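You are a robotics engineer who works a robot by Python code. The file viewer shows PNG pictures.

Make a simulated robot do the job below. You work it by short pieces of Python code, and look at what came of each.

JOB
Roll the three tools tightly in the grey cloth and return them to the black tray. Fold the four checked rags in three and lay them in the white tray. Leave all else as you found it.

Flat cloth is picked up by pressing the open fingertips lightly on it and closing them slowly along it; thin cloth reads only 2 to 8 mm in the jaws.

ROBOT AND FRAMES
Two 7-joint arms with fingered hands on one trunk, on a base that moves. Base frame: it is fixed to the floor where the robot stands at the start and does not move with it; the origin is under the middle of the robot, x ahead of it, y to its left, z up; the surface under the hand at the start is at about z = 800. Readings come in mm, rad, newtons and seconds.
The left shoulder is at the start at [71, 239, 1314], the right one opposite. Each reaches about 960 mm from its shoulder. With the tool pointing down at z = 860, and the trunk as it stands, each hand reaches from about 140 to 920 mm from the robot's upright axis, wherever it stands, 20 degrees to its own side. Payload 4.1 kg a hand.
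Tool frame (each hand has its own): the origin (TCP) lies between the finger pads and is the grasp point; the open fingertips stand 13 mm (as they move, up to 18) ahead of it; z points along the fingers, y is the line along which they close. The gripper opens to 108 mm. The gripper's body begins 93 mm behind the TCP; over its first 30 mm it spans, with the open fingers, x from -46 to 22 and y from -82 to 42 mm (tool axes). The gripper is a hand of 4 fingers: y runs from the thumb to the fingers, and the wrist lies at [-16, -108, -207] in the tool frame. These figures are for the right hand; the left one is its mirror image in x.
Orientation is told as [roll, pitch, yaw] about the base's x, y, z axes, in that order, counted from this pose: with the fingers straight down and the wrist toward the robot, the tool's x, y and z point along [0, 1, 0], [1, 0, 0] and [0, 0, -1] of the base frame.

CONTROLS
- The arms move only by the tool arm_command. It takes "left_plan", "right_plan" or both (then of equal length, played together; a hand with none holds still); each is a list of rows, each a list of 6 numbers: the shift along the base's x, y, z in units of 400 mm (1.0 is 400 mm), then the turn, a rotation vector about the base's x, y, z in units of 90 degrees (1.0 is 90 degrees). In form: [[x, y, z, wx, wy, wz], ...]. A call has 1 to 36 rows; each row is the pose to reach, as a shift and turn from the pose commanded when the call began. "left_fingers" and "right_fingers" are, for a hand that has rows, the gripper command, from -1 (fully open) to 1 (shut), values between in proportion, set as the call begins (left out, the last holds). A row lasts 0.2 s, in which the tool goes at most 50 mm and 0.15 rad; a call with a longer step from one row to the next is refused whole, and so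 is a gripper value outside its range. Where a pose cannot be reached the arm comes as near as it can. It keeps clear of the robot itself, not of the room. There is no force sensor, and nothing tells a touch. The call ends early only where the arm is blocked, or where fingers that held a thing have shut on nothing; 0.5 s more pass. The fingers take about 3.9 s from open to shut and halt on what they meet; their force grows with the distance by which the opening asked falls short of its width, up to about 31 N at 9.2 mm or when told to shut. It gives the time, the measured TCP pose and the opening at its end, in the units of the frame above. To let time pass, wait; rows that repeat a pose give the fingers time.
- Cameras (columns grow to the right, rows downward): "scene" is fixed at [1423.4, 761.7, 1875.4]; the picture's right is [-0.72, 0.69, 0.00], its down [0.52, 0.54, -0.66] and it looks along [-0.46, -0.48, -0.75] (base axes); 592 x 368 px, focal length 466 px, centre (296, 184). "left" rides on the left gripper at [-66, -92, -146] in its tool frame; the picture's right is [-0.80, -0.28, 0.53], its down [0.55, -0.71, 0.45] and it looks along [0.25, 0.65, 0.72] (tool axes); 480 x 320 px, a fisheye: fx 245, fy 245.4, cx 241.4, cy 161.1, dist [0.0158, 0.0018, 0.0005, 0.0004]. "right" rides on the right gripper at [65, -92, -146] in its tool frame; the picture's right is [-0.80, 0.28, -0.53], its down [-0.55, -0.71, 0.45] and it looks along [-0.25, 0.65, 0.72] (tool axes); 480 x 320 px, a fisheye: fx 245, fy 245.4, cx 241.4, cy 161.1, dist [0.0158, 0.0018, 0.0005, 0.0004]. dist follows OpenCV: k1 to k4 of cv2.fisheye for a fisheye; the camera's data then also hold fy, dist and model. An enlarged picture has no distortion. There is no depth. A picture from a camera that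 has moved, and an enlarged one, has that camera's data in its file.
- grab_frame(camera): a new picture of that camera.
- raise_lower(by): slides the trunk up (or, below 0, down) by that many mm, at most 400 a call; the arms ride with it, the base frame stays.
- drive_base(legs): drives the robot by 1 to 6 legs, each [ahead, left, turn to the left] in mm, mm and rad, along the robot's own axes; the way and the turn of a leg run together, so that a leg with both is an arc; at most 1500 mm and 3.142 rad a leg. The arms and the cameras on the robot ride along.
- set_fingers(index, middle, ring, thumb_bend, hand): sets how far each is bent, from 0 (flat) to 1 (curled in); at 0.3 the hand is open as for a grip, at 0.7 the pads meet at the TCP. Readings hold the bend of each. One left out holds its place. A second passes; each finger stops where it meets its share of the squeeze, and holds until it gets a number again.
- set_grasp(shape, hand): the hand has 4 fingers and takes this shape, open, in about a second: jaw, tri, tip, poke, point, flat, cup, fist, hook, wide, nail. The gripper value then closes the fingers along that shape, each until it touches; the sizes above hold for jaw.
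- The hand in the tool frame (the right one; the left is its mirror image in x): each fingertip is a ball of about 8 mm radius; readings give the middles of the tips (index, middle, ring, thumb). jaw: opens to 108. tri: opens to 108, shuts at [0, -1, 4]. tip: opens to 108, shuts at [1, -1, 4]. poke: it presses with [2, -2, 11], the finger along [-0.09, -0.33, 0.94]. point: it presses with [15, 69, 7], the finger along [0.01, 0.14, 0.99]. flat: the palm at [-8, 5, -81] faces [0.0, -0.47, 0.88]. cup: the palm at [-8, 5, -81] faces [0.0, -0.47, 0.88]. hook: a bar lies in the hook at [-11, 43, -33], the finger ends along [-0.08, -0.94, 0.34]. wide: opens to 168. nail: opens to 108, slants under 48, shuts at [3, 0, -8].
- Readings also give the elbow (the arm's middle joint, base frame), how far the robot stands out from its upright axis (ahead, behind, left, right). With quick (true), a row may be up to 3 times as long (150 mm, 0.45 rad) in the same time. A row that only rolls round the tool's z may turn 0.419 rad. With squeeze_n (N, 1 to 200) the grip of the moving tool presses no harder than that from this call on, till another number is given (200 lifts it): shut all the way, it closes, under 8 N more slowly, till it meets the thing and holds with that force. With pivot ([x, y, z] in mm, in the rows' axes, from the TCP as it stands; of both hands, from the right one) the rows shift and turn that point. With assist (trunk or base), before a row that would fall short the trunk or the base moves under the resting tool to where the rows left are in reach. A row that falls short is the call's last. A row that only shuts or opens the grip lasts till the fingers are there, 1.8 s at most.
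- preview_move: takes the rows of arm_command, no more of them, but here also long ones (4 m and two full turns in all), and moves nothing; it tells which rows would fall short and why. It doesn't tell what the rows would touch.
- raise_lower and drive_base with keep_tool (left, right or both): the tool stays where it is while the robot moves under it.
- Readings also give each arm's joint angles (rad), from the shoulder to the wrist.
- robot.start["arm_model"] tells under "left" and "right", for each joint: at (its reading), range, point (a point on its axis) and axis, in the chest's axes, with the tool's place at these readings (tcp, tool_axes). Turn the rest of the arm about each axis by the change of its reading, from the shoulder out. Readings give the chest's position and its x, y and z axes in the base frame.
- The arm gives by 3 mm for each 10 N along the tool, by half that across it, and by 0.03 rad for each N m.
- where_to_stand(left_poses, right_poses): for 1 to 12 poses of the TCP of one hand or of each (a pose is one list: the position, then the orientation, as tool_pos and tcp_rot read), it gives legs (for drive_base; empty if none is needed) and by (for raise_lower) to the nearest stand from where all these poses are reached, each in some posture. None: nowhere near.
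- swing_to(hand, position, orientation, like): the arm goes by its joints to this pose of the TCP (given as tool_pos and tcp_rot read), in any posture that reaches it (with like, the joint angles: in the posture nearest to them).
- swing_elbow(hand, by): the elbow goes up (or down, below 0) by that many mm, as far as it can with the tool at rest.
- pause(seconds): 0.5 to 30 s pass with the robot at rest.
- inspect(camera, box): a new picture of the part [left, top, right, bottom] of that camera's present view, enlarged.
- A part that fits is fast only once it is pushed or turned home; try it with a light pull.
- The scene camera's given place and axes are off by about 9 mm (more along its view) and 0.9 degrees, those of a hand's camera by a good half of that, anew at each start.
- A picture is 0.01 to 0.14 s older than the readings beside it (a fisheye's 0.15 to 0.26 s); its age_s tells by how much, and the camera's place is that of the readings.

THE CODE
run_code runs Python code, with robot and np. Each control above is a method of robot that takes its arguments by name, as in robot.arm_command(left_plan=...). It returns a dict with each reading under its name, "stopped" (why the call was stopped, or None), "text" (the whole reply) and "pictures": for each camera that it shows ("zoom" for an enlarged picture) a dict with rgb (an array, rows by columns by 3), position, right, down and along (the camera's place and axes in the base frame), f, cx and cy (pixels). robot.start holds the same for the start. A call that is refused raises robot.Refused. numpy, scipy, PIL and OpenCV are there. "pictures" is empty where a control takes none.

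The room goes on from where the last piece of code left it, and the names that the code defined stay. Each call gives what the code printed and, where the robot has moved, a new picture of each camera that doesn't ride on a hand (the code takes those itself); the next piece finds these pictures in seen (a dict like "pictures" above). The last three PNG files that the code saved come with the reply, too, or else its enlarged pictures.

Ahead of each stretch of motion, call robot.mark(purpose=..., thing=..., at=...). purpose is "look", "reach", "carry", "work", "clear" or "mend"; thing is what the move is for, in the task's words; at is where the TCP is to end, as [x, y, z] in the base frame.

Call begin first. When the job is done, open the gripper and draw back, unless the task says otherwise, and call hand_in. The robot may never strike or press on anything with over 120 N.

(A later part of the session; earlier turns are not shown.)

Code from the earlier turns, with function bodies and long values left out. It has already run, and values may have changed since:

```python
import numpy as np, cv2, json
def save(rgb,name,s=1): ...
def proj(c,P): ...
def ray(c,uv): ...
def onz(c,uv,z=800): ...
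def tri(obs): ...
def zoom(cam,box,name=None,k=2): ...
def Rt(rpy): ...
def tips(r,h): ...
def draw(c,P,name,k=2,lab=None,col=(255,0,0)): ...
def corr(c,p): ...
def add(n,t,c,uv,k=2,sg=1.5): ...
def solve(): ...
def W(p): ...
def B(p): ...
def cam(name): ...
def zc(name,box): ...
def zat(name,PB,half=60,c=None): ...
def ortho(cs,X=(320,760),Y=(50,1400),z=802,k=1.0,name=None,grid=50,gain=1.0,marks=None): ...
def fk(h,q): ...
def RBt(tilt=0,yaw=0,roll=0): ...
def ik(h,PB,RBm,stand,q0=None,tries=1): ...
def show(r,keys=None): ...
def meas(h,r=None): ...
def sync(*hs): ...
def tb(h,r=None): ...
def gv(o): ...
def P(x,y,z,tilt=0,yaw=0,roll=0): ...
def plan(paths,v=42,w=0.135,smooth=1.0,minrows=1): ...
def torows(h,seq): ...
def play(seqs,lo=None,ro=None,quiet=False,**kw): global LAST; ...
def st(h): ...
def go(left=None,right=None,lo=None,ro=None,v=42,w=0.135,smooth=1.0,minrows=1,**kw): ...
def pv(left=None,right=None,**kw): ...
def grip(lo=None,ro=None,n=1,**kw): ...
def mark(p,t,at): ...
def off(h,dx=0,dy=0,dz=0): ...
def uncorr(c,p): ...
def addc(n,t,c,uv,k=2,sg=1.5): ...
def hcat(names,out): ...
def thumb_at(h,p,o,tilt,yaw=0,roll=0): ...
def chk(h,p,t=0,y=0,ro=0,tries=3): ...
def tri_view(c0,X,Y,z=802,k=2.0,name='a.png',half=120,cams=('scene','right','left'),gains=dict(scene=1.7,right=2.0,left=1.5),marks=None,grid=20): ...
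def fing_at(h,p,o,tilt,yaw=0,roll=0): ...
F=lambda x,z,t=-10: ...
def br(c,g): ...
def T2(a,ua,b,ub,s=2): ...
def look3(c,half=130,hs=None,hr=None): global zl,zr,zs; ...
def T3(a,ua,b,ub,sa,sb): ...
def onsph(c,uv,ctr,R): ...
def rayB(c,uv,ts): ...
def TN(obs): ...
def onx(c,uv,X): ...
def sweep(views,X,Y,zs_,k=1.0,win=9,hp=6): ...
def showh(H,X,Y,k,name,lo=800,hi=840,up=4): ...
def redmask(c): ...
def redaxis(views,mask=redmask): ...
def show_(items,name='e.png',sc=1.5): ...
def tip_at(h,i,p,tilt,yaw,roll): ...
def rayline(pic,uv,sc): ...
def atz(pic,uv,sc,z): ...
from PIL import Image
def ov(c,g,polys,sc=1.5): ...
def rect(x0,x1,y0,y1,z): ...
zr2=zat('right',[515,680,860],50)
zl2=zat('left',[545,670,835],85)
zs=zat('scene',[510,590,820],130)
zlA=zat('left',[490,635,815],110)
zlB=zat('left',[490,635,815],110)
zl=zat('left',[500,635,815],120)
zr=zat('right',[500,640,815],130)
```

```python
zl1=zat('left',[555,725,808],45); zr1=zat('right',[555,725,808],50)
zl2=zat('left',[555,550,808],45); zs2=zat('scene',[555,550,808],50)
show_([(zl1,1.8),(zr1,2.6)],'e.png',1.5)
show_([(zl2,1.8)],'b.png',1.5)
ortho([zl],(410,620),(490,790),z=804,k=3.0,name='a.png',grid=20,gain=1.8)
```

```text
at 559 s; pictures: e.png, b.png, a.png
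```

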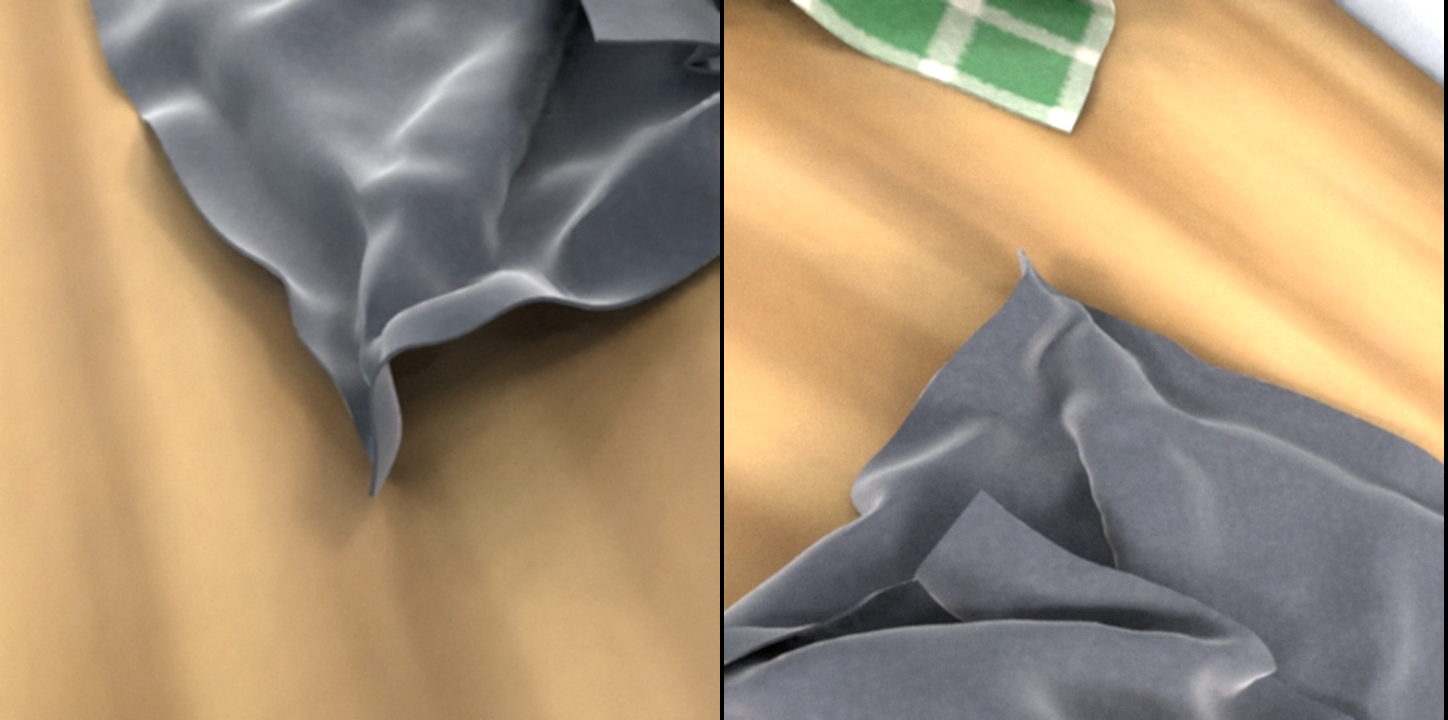

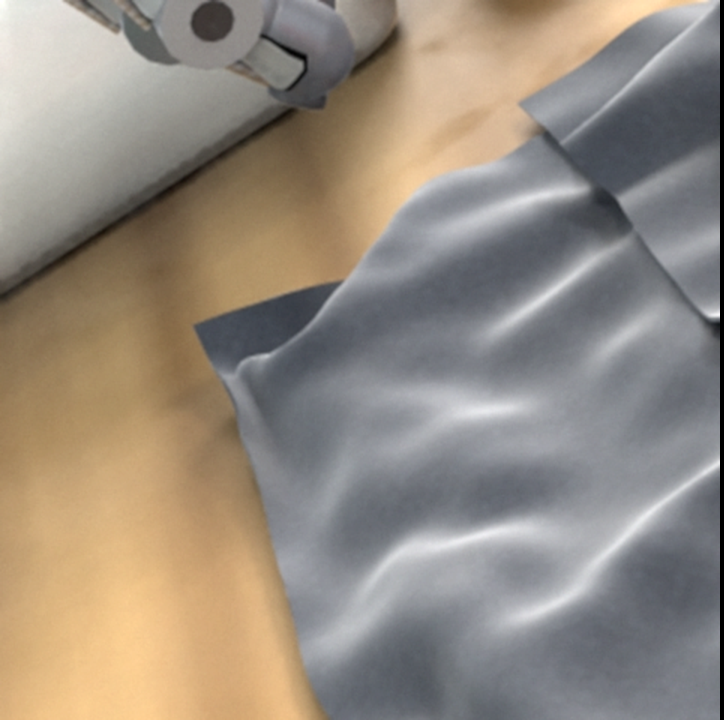

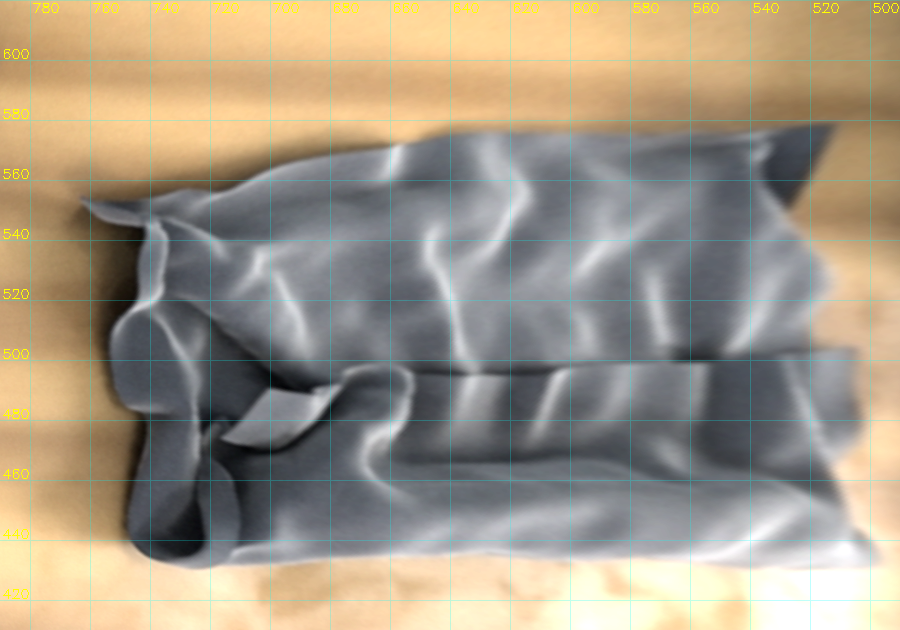

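```python
print('fin tip',T3(zl1,(373,495),zr1,(1023-724,252),1.5,1.5))
print('fin top',T3(zl1,(378,350),zr1,(1050-724,295),1.5,1.5))
print('side bump',T3(zl1,(530,285),zr1,(985-724,425),1.5,1.5))
print('edge',T3(zl1,(290,300),zr1,(1150-724,335),1.5,1.5))
for p in [(562,535,812),(470,535,900),(410,535,825)]:
    print(chk('right',p,1.3,90,0),chk('right',p,1.3,70,0))
for p in [(550,750,812),(470,750,900),(410,750,825)]:
    print(chk('left',p,1.3,0,0),chk('left',p,1.3,-25,0))
```

```text
fin tip (array([555.2, 765.1, 807.7]), 1.9)
fin top (array([544.2, 749.8, 815.9]), 1.5)
side bump (array([518.3, 740.9, 803.1]), 1.5)
edge (array([553.6, 730.2, 813.1]), 0.1)
   right (562, 535, 812) 1.3 90 0 [ 0.77  0.49 -1.25  1.37  1.31 -0.66 -0.6 ] err 0.1 margin 0.90 elbow [ 388.  173. 1158.] wrist [ 578.  422. 1017.]
   right (562, 535, 812) 1.3 70 0 [ 1.05  0.54 -1.97  1.32  0.02 -0.11  1.37] err 0.0 margin 0.60 elbow [ 442.  185. 1236.] wrist [ 539.  423. 1016.]
None None
   right (470, 535, 900) 1.3 90 0 [ 1.28  0.66 -2.12  1.71 -0.09 -0.09  1.35] err 0.0 margin 0.44 elbow [ 471.  169. 1327.] wrist [ 486.  422. 1104.]
   right (470, 535, 900) 1.3 70 0 [ 1.15  0.7  -1.99  1.85  0.04 -0.46  1.37] err 0.0 margin 0.58 elbow [ 454.  142. 1292.] wrist [ 447.  423. 1104.]
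None None
   right (410, 535, 825) 1.3 90 0 [ 1.07  0.6  -2.08  1.66 -0.19 -0.2   1.31] err 0.0 margin 0.49 elbow [ 443.  166. 1247.] wrist [ 426.  422. 1029.]
   right (410, 535, 825) 1.3 70 0 [ 0.96  0.62 -1.99  1.76 -0.16 -0.52  1.44] err 0.0 margin 0.57 elbow [ 423.  147. 1218.] wrist [ 387.  423. 1029.]
None None
   left (550, 750, 812) 1.3 0 0 [ 0.17 -0.15  0.01  1.48 -0.07 -0.98 -0.12] err 0.1 margin 0.25 elbow [ 113.  673. 1027.] wrist [ 437.  766. 1016.]
   left (550, 750, 812) 1.3 -25 0 [ 0.21  0.05 -0.1   1.49  0.38 -1.09 -0.49] err 0.1 margin 0.45 elbow [ 121.  748. 1027.] wrist [ 455.  812. 1016.]
None None
   left (470, 750, 900) 1.3 0 0 [-0.01 -0.15 -0.08  1.95 -0.08 -1.29 -0.13] err 0.1 margin 0.25 elbow [  48.  663. 1016.] wrist [ 357.  766. 1104.]
   left (470, 750, 900) 1.3 -25 0 [ 0.04  0.03 -0.08  1.96  0.33 -1.4  -0.45] err 0.1 margin 0.43 elbow [  57.  733. 1013.] wrist [ 375.  812. 1104.]
None None
   left (410, 750, 825) 1.3 0 0 [-0.2  -0.16 -0.1   1.9  -0.04 -1.07 -0.2 ] err 0.1 margin 0.25 elbow [ -20.  650. 1017.] wrist [ 297.  766. 1029.]
   left (410, 750, 825) 1.3 -25 0 [-0.14  0.11 -0.18  1.92  0.37 -1.16 -0.46] err 0.1 margin 0.51 elbow [ -20.  751. 1013.] wrist [ 314.  812. 1029.]
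None None
at 559 s; pictures: none, as the robot has not moved
```

```python
L=[P(555,790,915,15,-45),P(550,749,850,1.3,-5)]
R=[P(535,555,885,1.3,45),P(562,535,850,1.3,85)]
pv(left=L,right=R)
mark('reach','grey cloth',[550,749,815])
go(left=L,right=R,lo=30,ro=30,v=36)
zl=zat('left',[550,748,815],55); zr=zat('right',[562,535,815],55)
def tipov(c,g,h,dz,sc=1.5,extra=[]):
    return ov(c,g,[([p,p+np.array([0,0,-dz])],(0,255,0)) for p in tb(h)]+[([p+np.array([0,0,-dz])],(255,0,0)) for p in tb(h)]+extra,sc)
Image.fromarray(np.hstack([tipov(zl,1.8,'left',42),tipov(zr,2.4,'right',42)])).save('e.png')
```

```text
every row is in reach
left fingertips at the last pose, as now bent (base frame): [[926.0, 119.0, 846.0], [940.0, 131.0, 846.0], [954.0, 143.0, 850.0], [906.0, 157.0, 846.0]]
right fingertips at the last pose, as now bent (base frame): [[793.0, 6.0, 847.0], [805.0, -8.0, 848.0], [816.0, -22.0, 851.0], [754.0, -40.0, 847.0]]
t561.9 left [550.3 748.8 849.9] err [ 0.3 -0.2 -0.1] tilt 1.2 yaw -4.7 roll -0.0 open 28.5 tips [[573.2, 738.2, 845.7], [573.4, 756.7, 846.9], [574.9, 775.1, 851.0], [526.6, 751.4, 846.9]]
t561.9 right [562.9 534.9 851.2] err [ 0.9 -0.1  1.2] tilt 1.2 yaw 85.1 roll 0.2 open 29.4 tips [[555.9, 558.9, 847.3], [574.7, 555.3, 847.6], [592.6, 555.9, 851.6], [562.0, 511.4, 848.0]]
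at 562 s; pictures: scene, e.png
```

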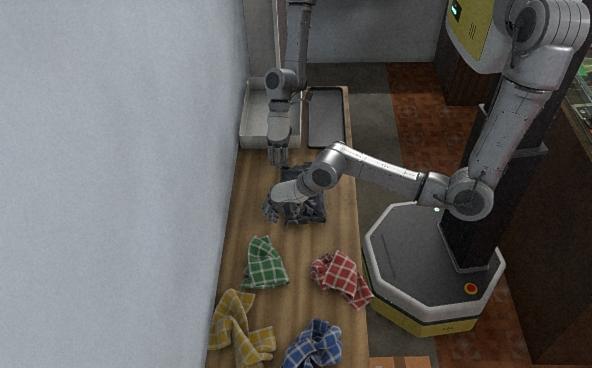

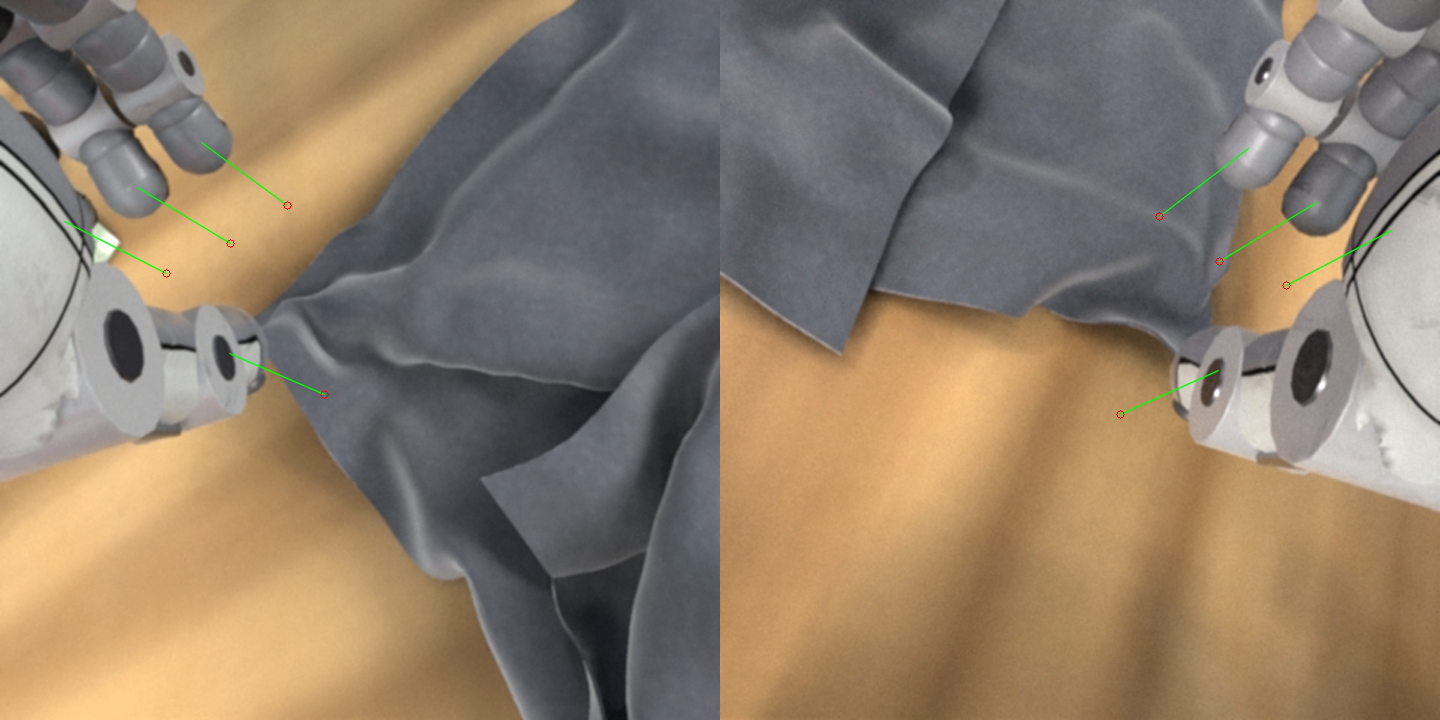

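```python
mark('reach','grey cloth',[550,751,814])
go(left=[P(550,751,830,1.3,-5),P(550,751,814,1.3,-5)],right=[P(561,542,828,1.3,85),P(561,542,810.5,1.3,85)],ro=35,v=12)
grip(lo=0,ro=0,n=6,squeeze_n=11)
mark('work','grey cloth',[540,748,850])
go(left=[P(548,750,828,1.3,-5),P(538,748,850,1.3,-5)],right=[P(558,543,828,1.3,85),P(546,545,850,1.3,85)],v=12)
zl=zat('left',[520,700,825],90); zr=zat('right',[520,590,825],90)
zs=zat('scene',[510,630,820],150)
show_([(zl,1.8),(zr,2.4)],'e.png',1.5)
show_([(zs,2.0)],'a.png',2)
```

```text
t563.4 left [550.3 750.5 814. ] err [ 0.3 -0.5  0. ] tilt 1.2 yaw -4.8 roll 0.1 open 28.8 tips [[573.2, 739.9, 809.8], [573.4, 758.3, 811.0], [574.9, 776.8, 815.1], [526.6, 753.1, 811.0]]
t563.4 right [561.4 541.8 813.9] err [ 0.4 -0.2  3.4] tilt 1.1 yaw 85.0 roll 0.1 open 35.1 tips [[554.5, 567.7, 810.1], [573.3, 566.0, 810.4], [591.7, 565.3, 813.9], [561.8, 515.5, 809.8]]
t567.1 left [550.  750.7 814.8] err [-0.  -0.3  0.8] tilt 1.2 yaw -4.7 roll 0.1 open 0.0 tips [[551.5, 742.4, 810.7], [553.1, 760.9, 809.5], [552.8, 778.2, 815.2], [541.6, 750.9, 810.1]]
t567.1 right [561.8 541.6 814.7] err [ 0.8 -0.4  4.2] tilt 1.2 yaw 85.0 roll 0.1 open 0.0 tips [[552.8, 544.7, 810.6], [571.0, 542.6, 809.7], [590.3, 539.7, 814.9], [561.3, 534.3, 809.6]]
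t569.5 left [538.2 747.7 849.6] err [ 0.2 -0.3 -0.4] tilt 1.2 yaw -4.7 roll 0.1 open 0.0 tips [[538.3, 738.0, 845.8], [541.4, 757.9, 844.3], [541.1, 775.3, 850.0], [531.3, 747.7, 845.2]]
t569.5 right [546.  544.6 850.4] err [ 0.  -0.4  0.4] tilt 1.2 yaw 85.0 roll 0.1 open 0.0 tips [[537.1, 547.7, 846.3], [554.6, 544.7, 846.5], [574.6, 542.7, 850.6], [544.3, 538.1, 845.6]]
at 570 s; pictures: scene, e.png, a.png
```

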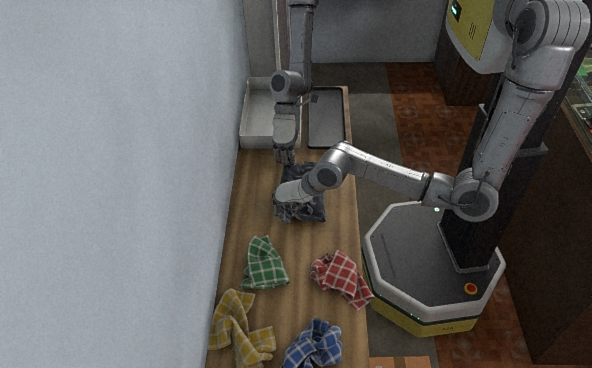

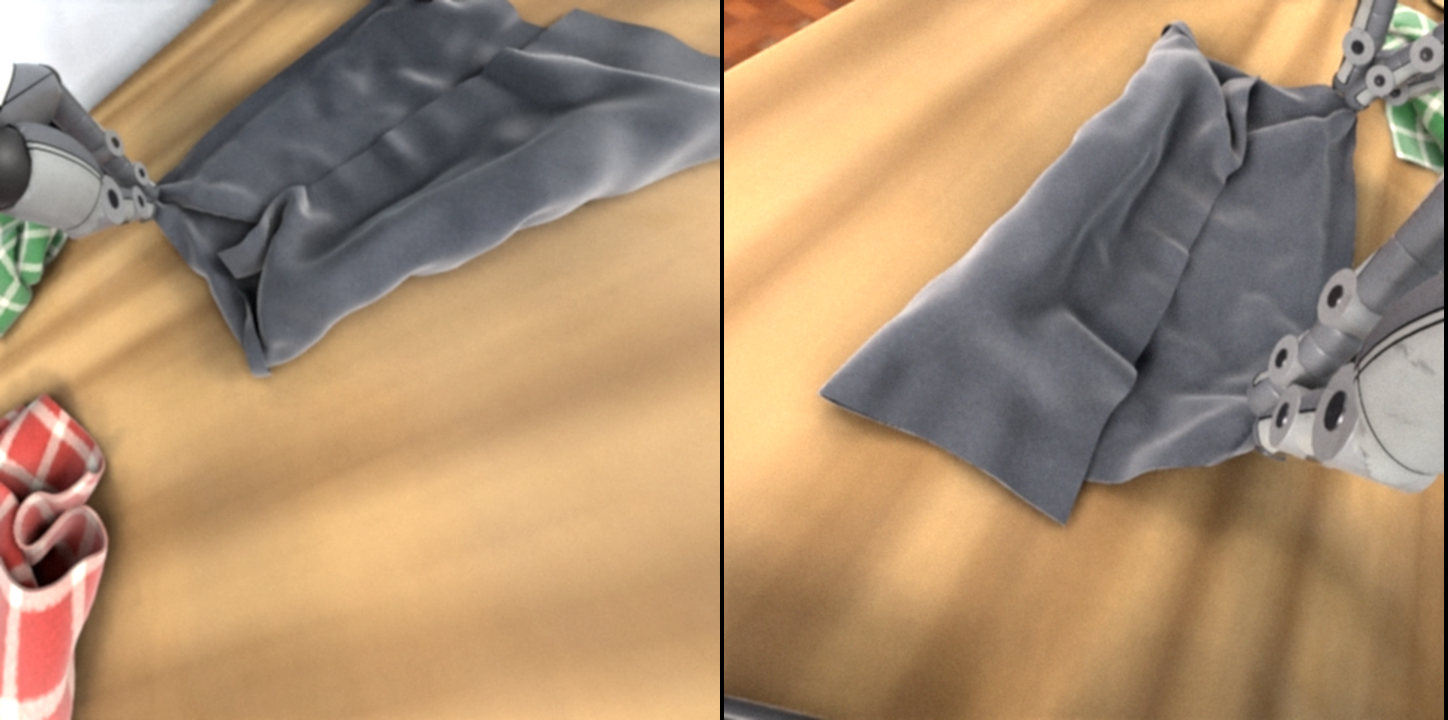

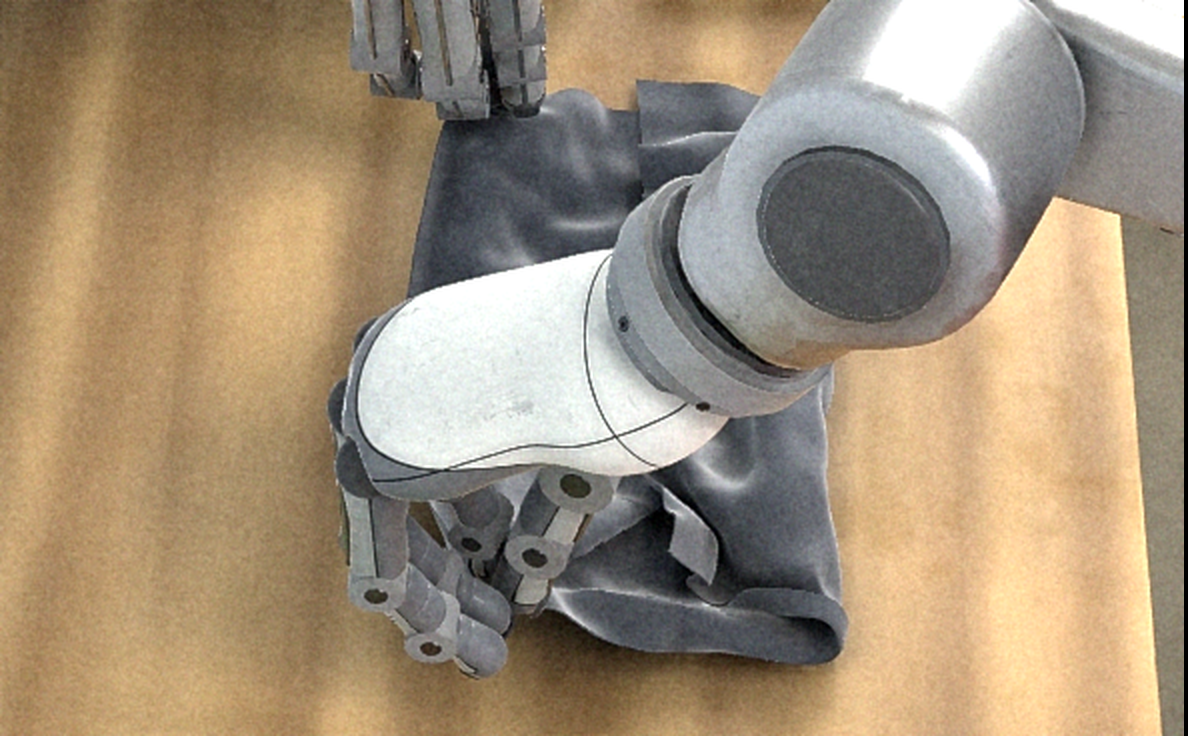

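```python
mark('work','grey cloth',[430,746,882])
pts=[(520,880),(485,897),(455,898),(430,884)]
L=[P(x-6,746,z,1.3,-5) for x,z in pts]; R=[P(x,545,z,1.3,85) for x,z in pts]
pv(left=L,right=R)
go(left=L,right=R,v=16)
zl=zat('left',[455,660,835],110); zr=zat('right',[455,610,835],100)
zs=zat('scene',[470,630,820],150)
show_([(zl,1.8),(zr,2.4)],'e.png',1.5)
show_([(zs,2.0)],'a.png',2)
```

```text
every row is in reach
left fingertips at the last pose, as now bent (base frame): [[822.0, 221.0, 880.0], [837.0, 232.0, 879.0], [850.0, 245.0, 884.0], [822.0, 232.0, 880.0]]
right fingertips at the last pose, as now bent (base frame): [[685.0, 90.0, 881.0], [696.0, 75.0, 881.0], [709.0, 61.0, 885.0], [685.0, 78.0, 881.0]]
t572.8 left [425.1 746.  884.3] err [ 1.1 -0.   0.3] tilt 1.2 yaw -4.8 roll 0.1 open 0.0 tips [[425.2, 736.3, 880.5], [426.5, 755.6, 879.9], [428.0, 773.6, 884.7], [418.8, 745.1, 880.7]]
t572.8 right [430.3 545.4 884.5] err [0.3 0.4 0.5] tilt 1.3 yaw 85.0 roll 0.1 open 0.0 tips [[421.3, 548.5, 880.4], [439.7, 543.6, 880.9], [458.8, 543.5, 884.7], [428.8, 540.1, 880.1]]
at 573 s; pictures: scene, e.png, a.png
```

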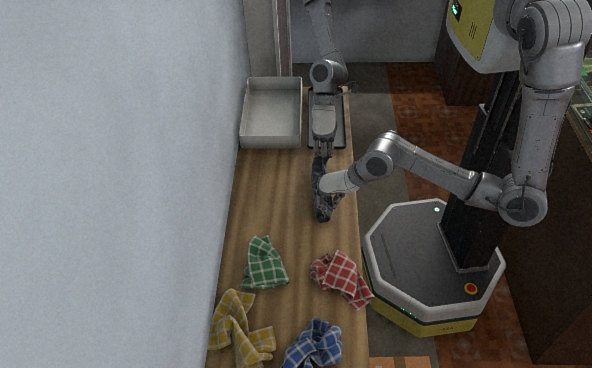

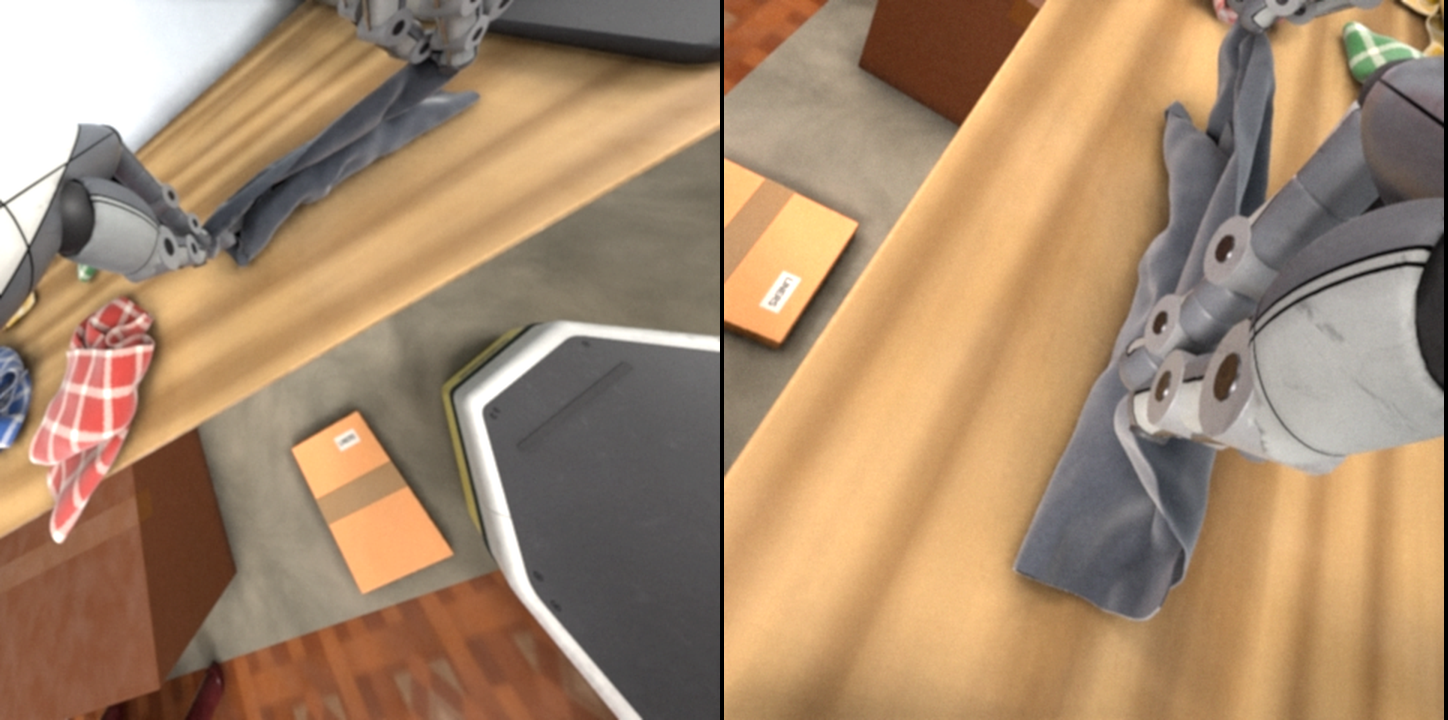

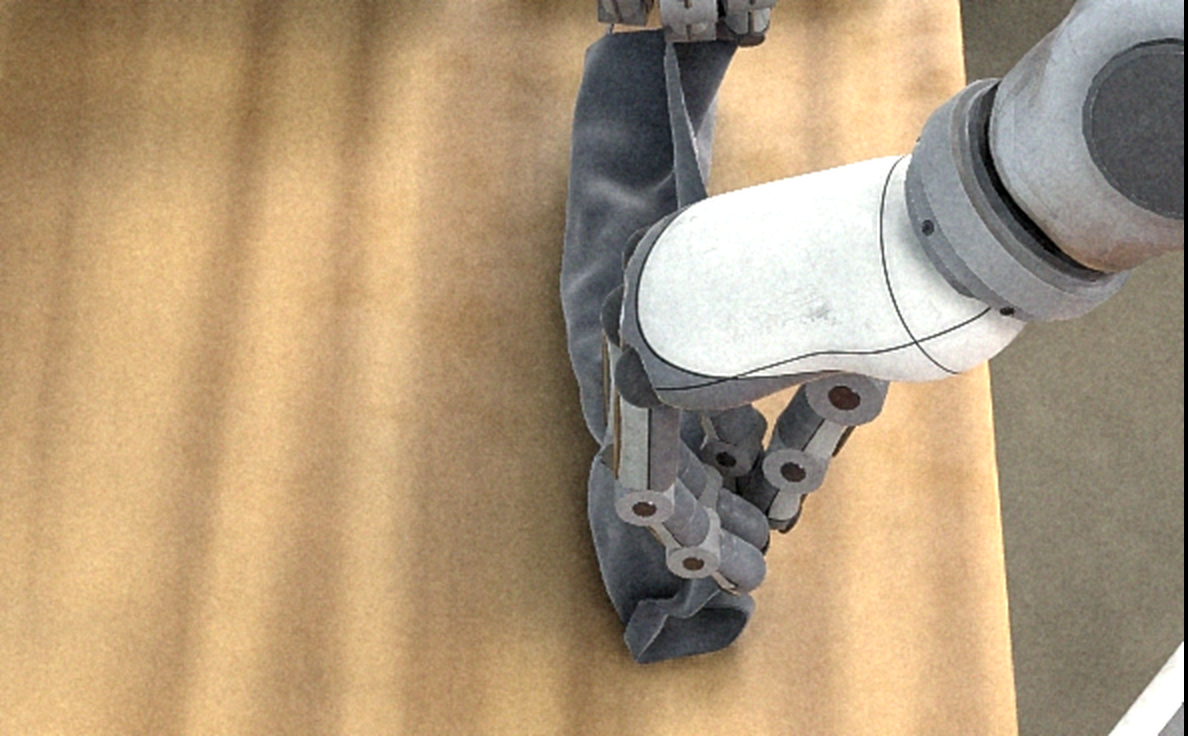

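```python
mark('work','grey cloth',[396,746,838])
pts=[(410,865),(398,840)]
L=[P(x-3,747,z,1.3,-5) for x,z in pts]; R=[P(x,543,z,1.3,85) for x,z in pts]
go(left=L,right=R,v=10)
zl=zat('left',[440,660,825],100); zr=zat('right',[440,600,825],100)
show_([(zl,1.8),(zr,2.4)],'e.png',1.5)
tri_view([460,630],(360,520),(480,790),z=815,k=3,half=160,cams=('scene',))
```

```text
t575.4 left [395.5 746.8 840.1] err [ 0.5 -0.2  0.1] tilt 1.2 yaw -4.8 roll 0.0 open 0.0 tips [[395.6, 737.0, 836.3], [396.9, 756.4, 835.7], [398.4, 774.3, 840.4], [389.2, 745.9, 836.5]]
t575.4 right [398.  542.8 840.6] err [-0.  -0.2  0.6] tilt 1.3 yaw 85.0 roll 0.2 open 0.0 tips [[389.0, 545.9, 836.5], [407.3, 541.0, 836.9], [426.5, 540.9, 840.7], [396.5, 537.5, 836.2]]
at 577 s; pictures: scene, e.png, a.png
```

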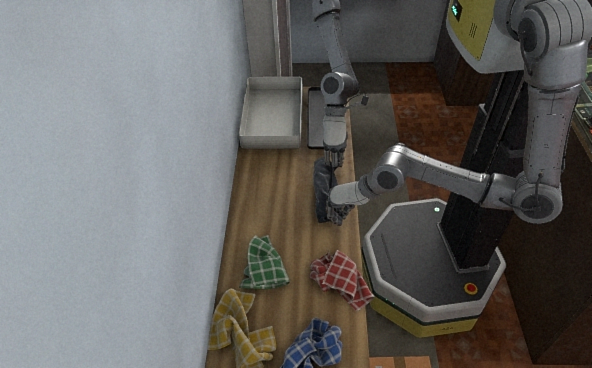

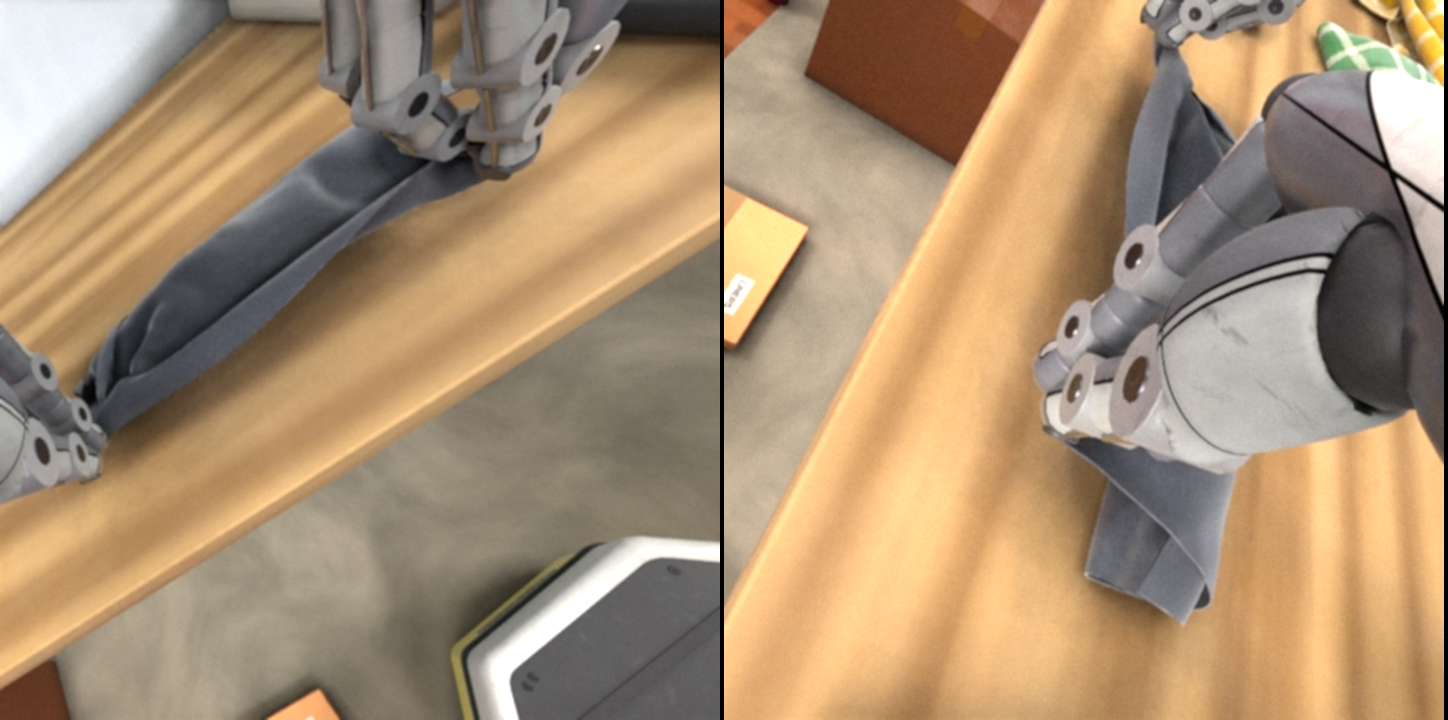

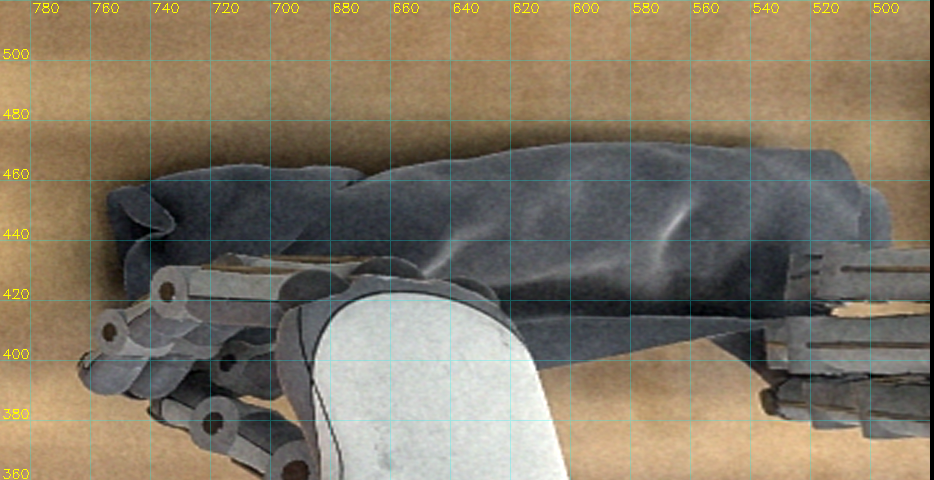

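```python
mark('work','grey cloth',[397,747,818])
go(left=[P(397,747,818,1.3,-5)],right=[P(399,543,818,1.3,85)],v=8)
mark('clear','grey cloth',[450,627,890])
grip(lo=24,ro=24)
L=[P(397,757,845,1.3,-5),P(450,800,910,15,-45),P(500,830,940,30,-85)]
R=[P(397,537,845,1.3,85),P(420,570,885,1.3,45),P(447,615,895,1.3,0)]
pv(left=L,right=R)
go(left=L[:1],right=R[:1],v=22)
go(left=L[1:],right=R[1:],ro=62,v=36)
zl=zat('left',[445,660,815],100); zr=zat('right',[445,630,820],115)
show_([(zl,1.8),(zr,2.4)],'e.png',1.7)
tri_view([460,630],(360,520),(480,790),z=815,k=3,half=160,cams=('scene',))
```

```text
t578.2 left [397.1 746.6 817.6] err [ 0.1 -0.4 -0.4] tilt 1.2 yaw -4.8 roll 0.1 open 0.0 tips [[397.2, 736.8, 813.8], [398.5, 756.2, 813.2], [400.0, 774.1, 818.0], [390.8, 745.7, 814.0]]
t578.2 right [398.5 542.6 819. ] err [-0.5 -0.4  1. ] tilt 1.3 yaw 85.0 roll 0.1 open 0.0 tips [[389.5, 545.7, 814.9], [407.8, 540.8, 815.4], [427.0, 540.7, 819.2], [397.0, 537.3, 814.6]]
t579.3 left [397.2 746.6 817.7] err [ 0.2 -0.4 -0.3] tilt 1.2 yaw -4.7 roll -0.0 open 24.6 tips [[416.4, 736.0, 814.0], [418.1, 755.8, 813.3], [419.6, 773.2, 818.1], [375.9, 749.2, 813.4]]
t579.3 right [398.6 542.6 819. ] err [-0.4 -0.4  1. ] tilt 1.3 yaw 85.0 roll 0.1 open 25.5 tips [[392.4, 562.8, 815.2], [409.3, 561.7, 816.0], [428.4, 559.8, 819.4], [398.2, 522.1, 815.9]]
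every row is in reach
left fingertips at the last pose, as now bent (base frame): [[922.0, 224.0, 946.0], [936.0, 212.0, 946.0], [951.0, 202.0, 950.0], [952.0, 245.0, 927.0]]
right fingertips at the last pose, as now bent (base frame): [[771.0, 110.0, 892.0], [759.0, 98.0, 892.0], [746.0, 85.0, 896.0], [736.0, 133.0, 892.0]]
t580.5 left [396.8 756.9 844.8] err [-0.2 -0.1 -0.2] tilt 1.2 yaw -4.7 roll -0.0 open 24.6 tips [[416.0, 746.3, 841.1], [417.7, 766.0, 840.4], [419.3, 783.4, 845.2], [375.5, 759.4, 840.5]]
t580.5 right [397.  537.  845.9] err [0.  0.  0.9] tilt 1.3 yaw 85.0 roll 0.1 open 25.5 tips [[390.9, 557.3, 842.1], [407.7, 556.2, 842.9], [426.9, 554.3, 846.3], [396.6, 516.6, 842.8]]
t584.1 left [500.6 830.3 939.5] err [ 0.6  0.3 -0.5] tilt 30.0 yaw -84.7 roll -0.1 open 24.6 tips [[493.4, 810.3, 945.9], [513.2, 811.6, 945.3], [530.4, 815.4, 949.6], [499.9, 847.0, 925.5]]
t584.1 right [448.2 614.8 895.6] err [ 1.2 -0.2  0.6] tilt 1.2 yaw 0.1 roll 0.2 open 61.8 tips [[485.9, 622.7, 892.7], [487.3, 605.9, 893.0], [487.1, 587.2, 896.5], [409.1, 610.6, 891.9]]
at 584 s; pictures: scene, e.png, a.png
```

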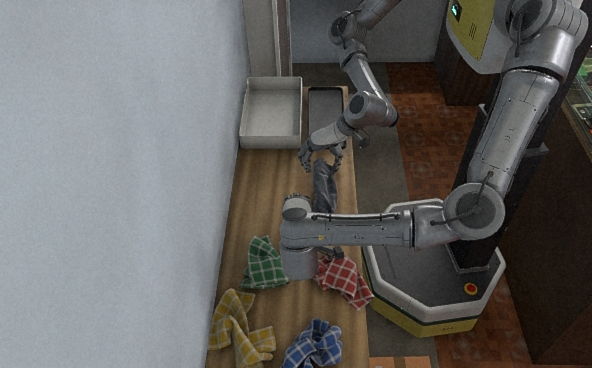

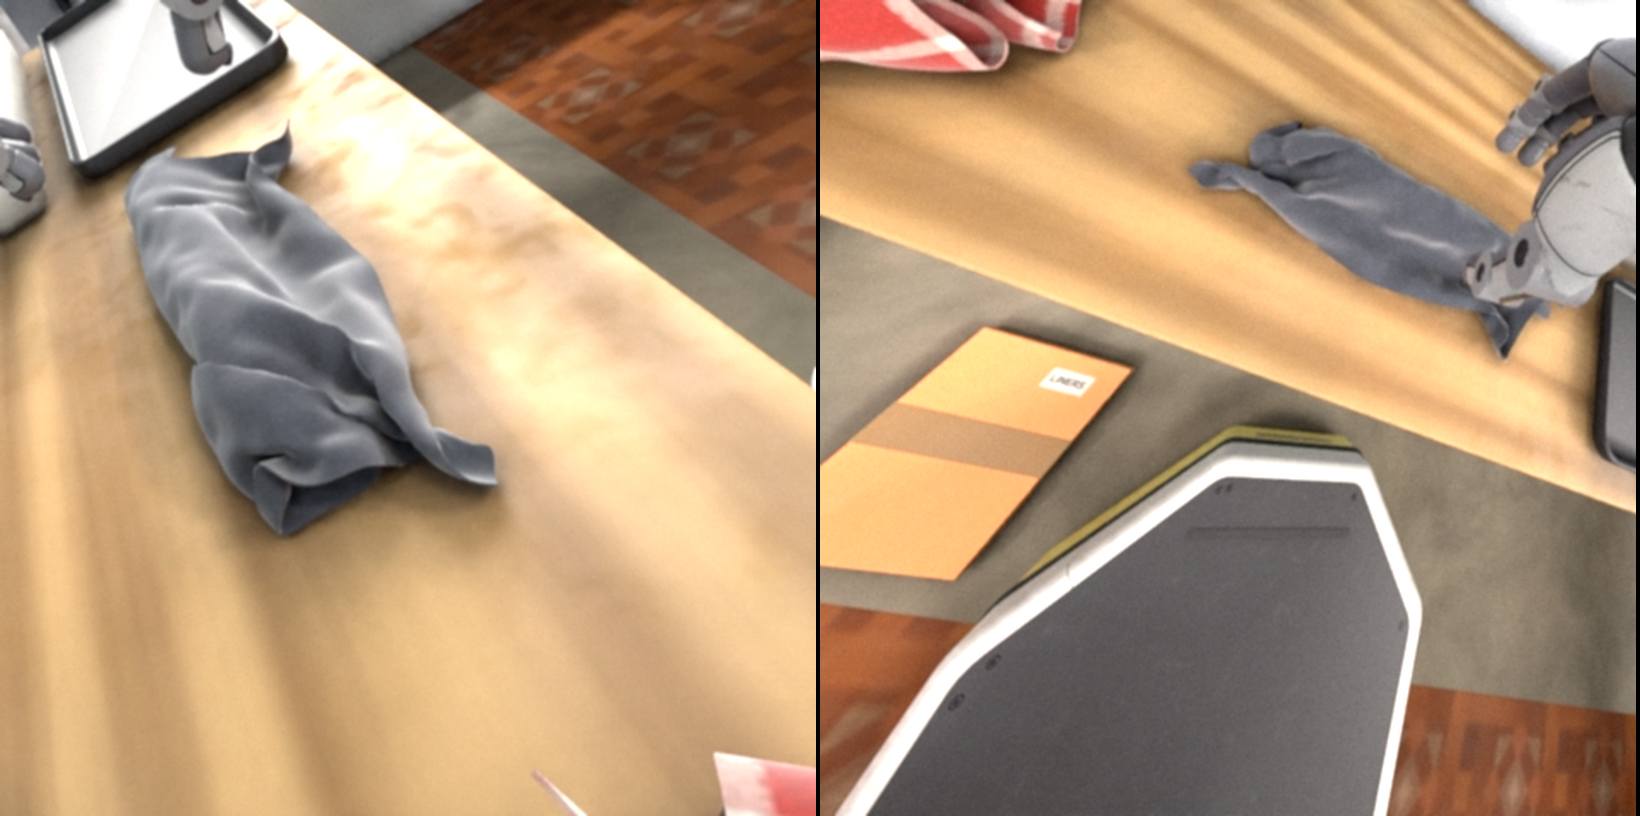

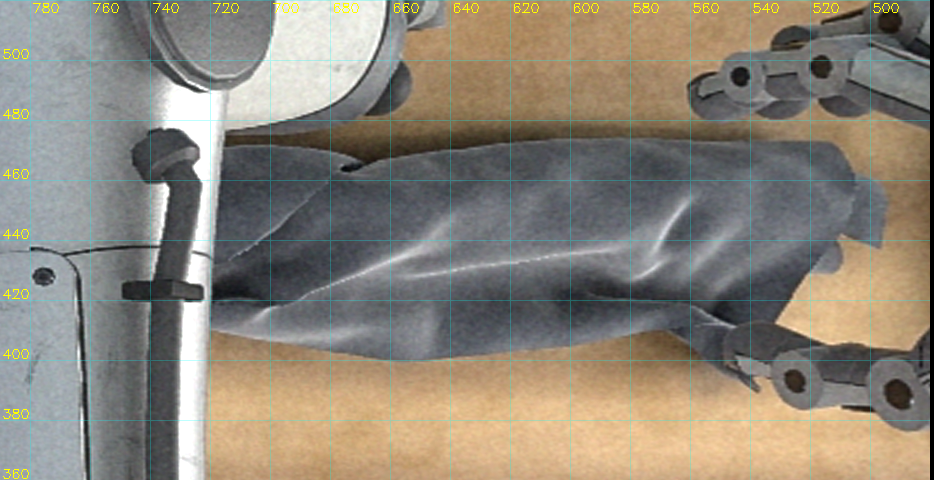

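```python
zs=zat('scene',[445,620,820],85)
zl1=zat('left',[450,690,820],55); zr1=zat('right',[440,680,820],65)
show_([(zs,2.0)],'a.png',2)
show_([(zl1,1.8),(zr1,2.4)],'e.png',1.5)
```

```text
at 584 s; pictures: a.png, e.png
```

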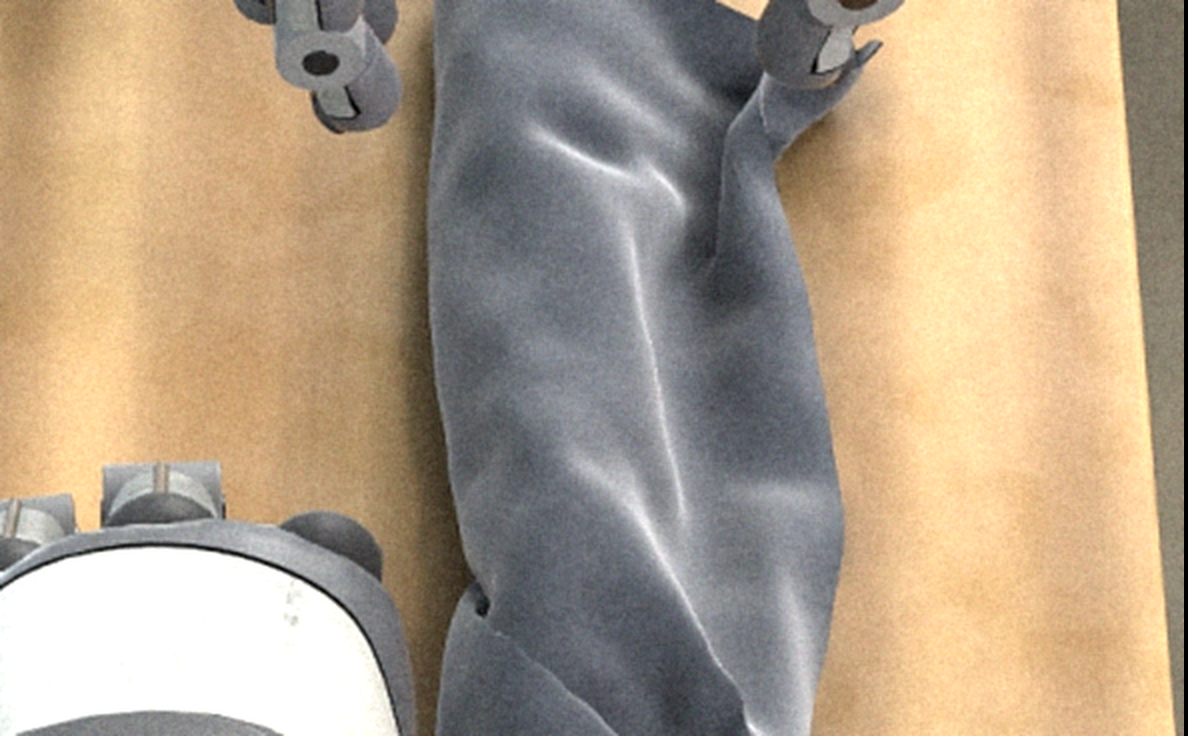

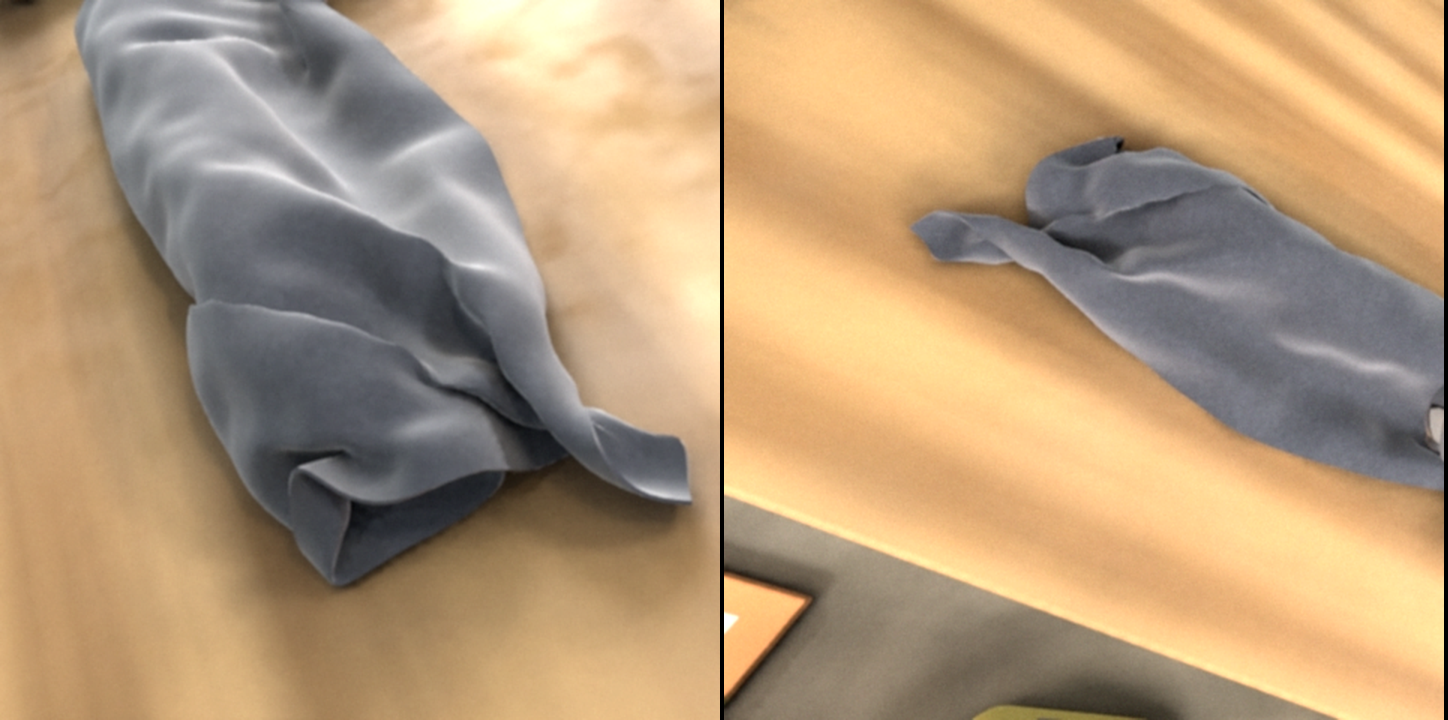

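```python
mark('reach','roll of tools',[454,627,815.5])
go(right=[P(454,627,850,1.3,0,0)],ro=46,v=22)
go(right=[P(454,627,815.3,1.3,0,0)],v=10)
zl0=zat('left',[450,640,820],85)
grip(ro=0,n=8,squeeze_n=3.5)
zl=zat('left',[450,640,820],85); zr=zat('right',[445,660,820],90)
show_([(zl0,1.8),(zl,1.8),(zr,2.6)],'e.png',1.3)
```

```text
t585.4 right [454.7 627.4 850.3] err [0.7 0.4 0.3] tilt 1.1 yaw 0.2 roll 0.2 open 45.6 tips [[484.1, 636.3, 846.5], [486.2, 617.3, 846.9], [487.0, 599.3, 850.3], [425.9, 625.4, 846.9]]
t587.2 right [454.6 627.4 816.1] err [0.6 0.4 0.8] tilt 1.2 yaw 0.2 roll 0.3 open 46.8 tips [[485.4, 635.4, 813.2], [485.4, 617.6, 812.9], [486.9, 599.3, 816.1], [423.5, 625.0, 812.4]]
t590.8 right [454.7 627.3 816.7] err [0.7 0.3 1.4] tilt 1.1 yaw 0.2 roll 0.2 open 16.5 tips [[469.2, 636.5, 811.4], [468.2, 618.3, 811.7], [466.2, 599.8, 815.5], [430.7, 625.4, 813.0]]
at 591 s; pictures: scene, e.png
```

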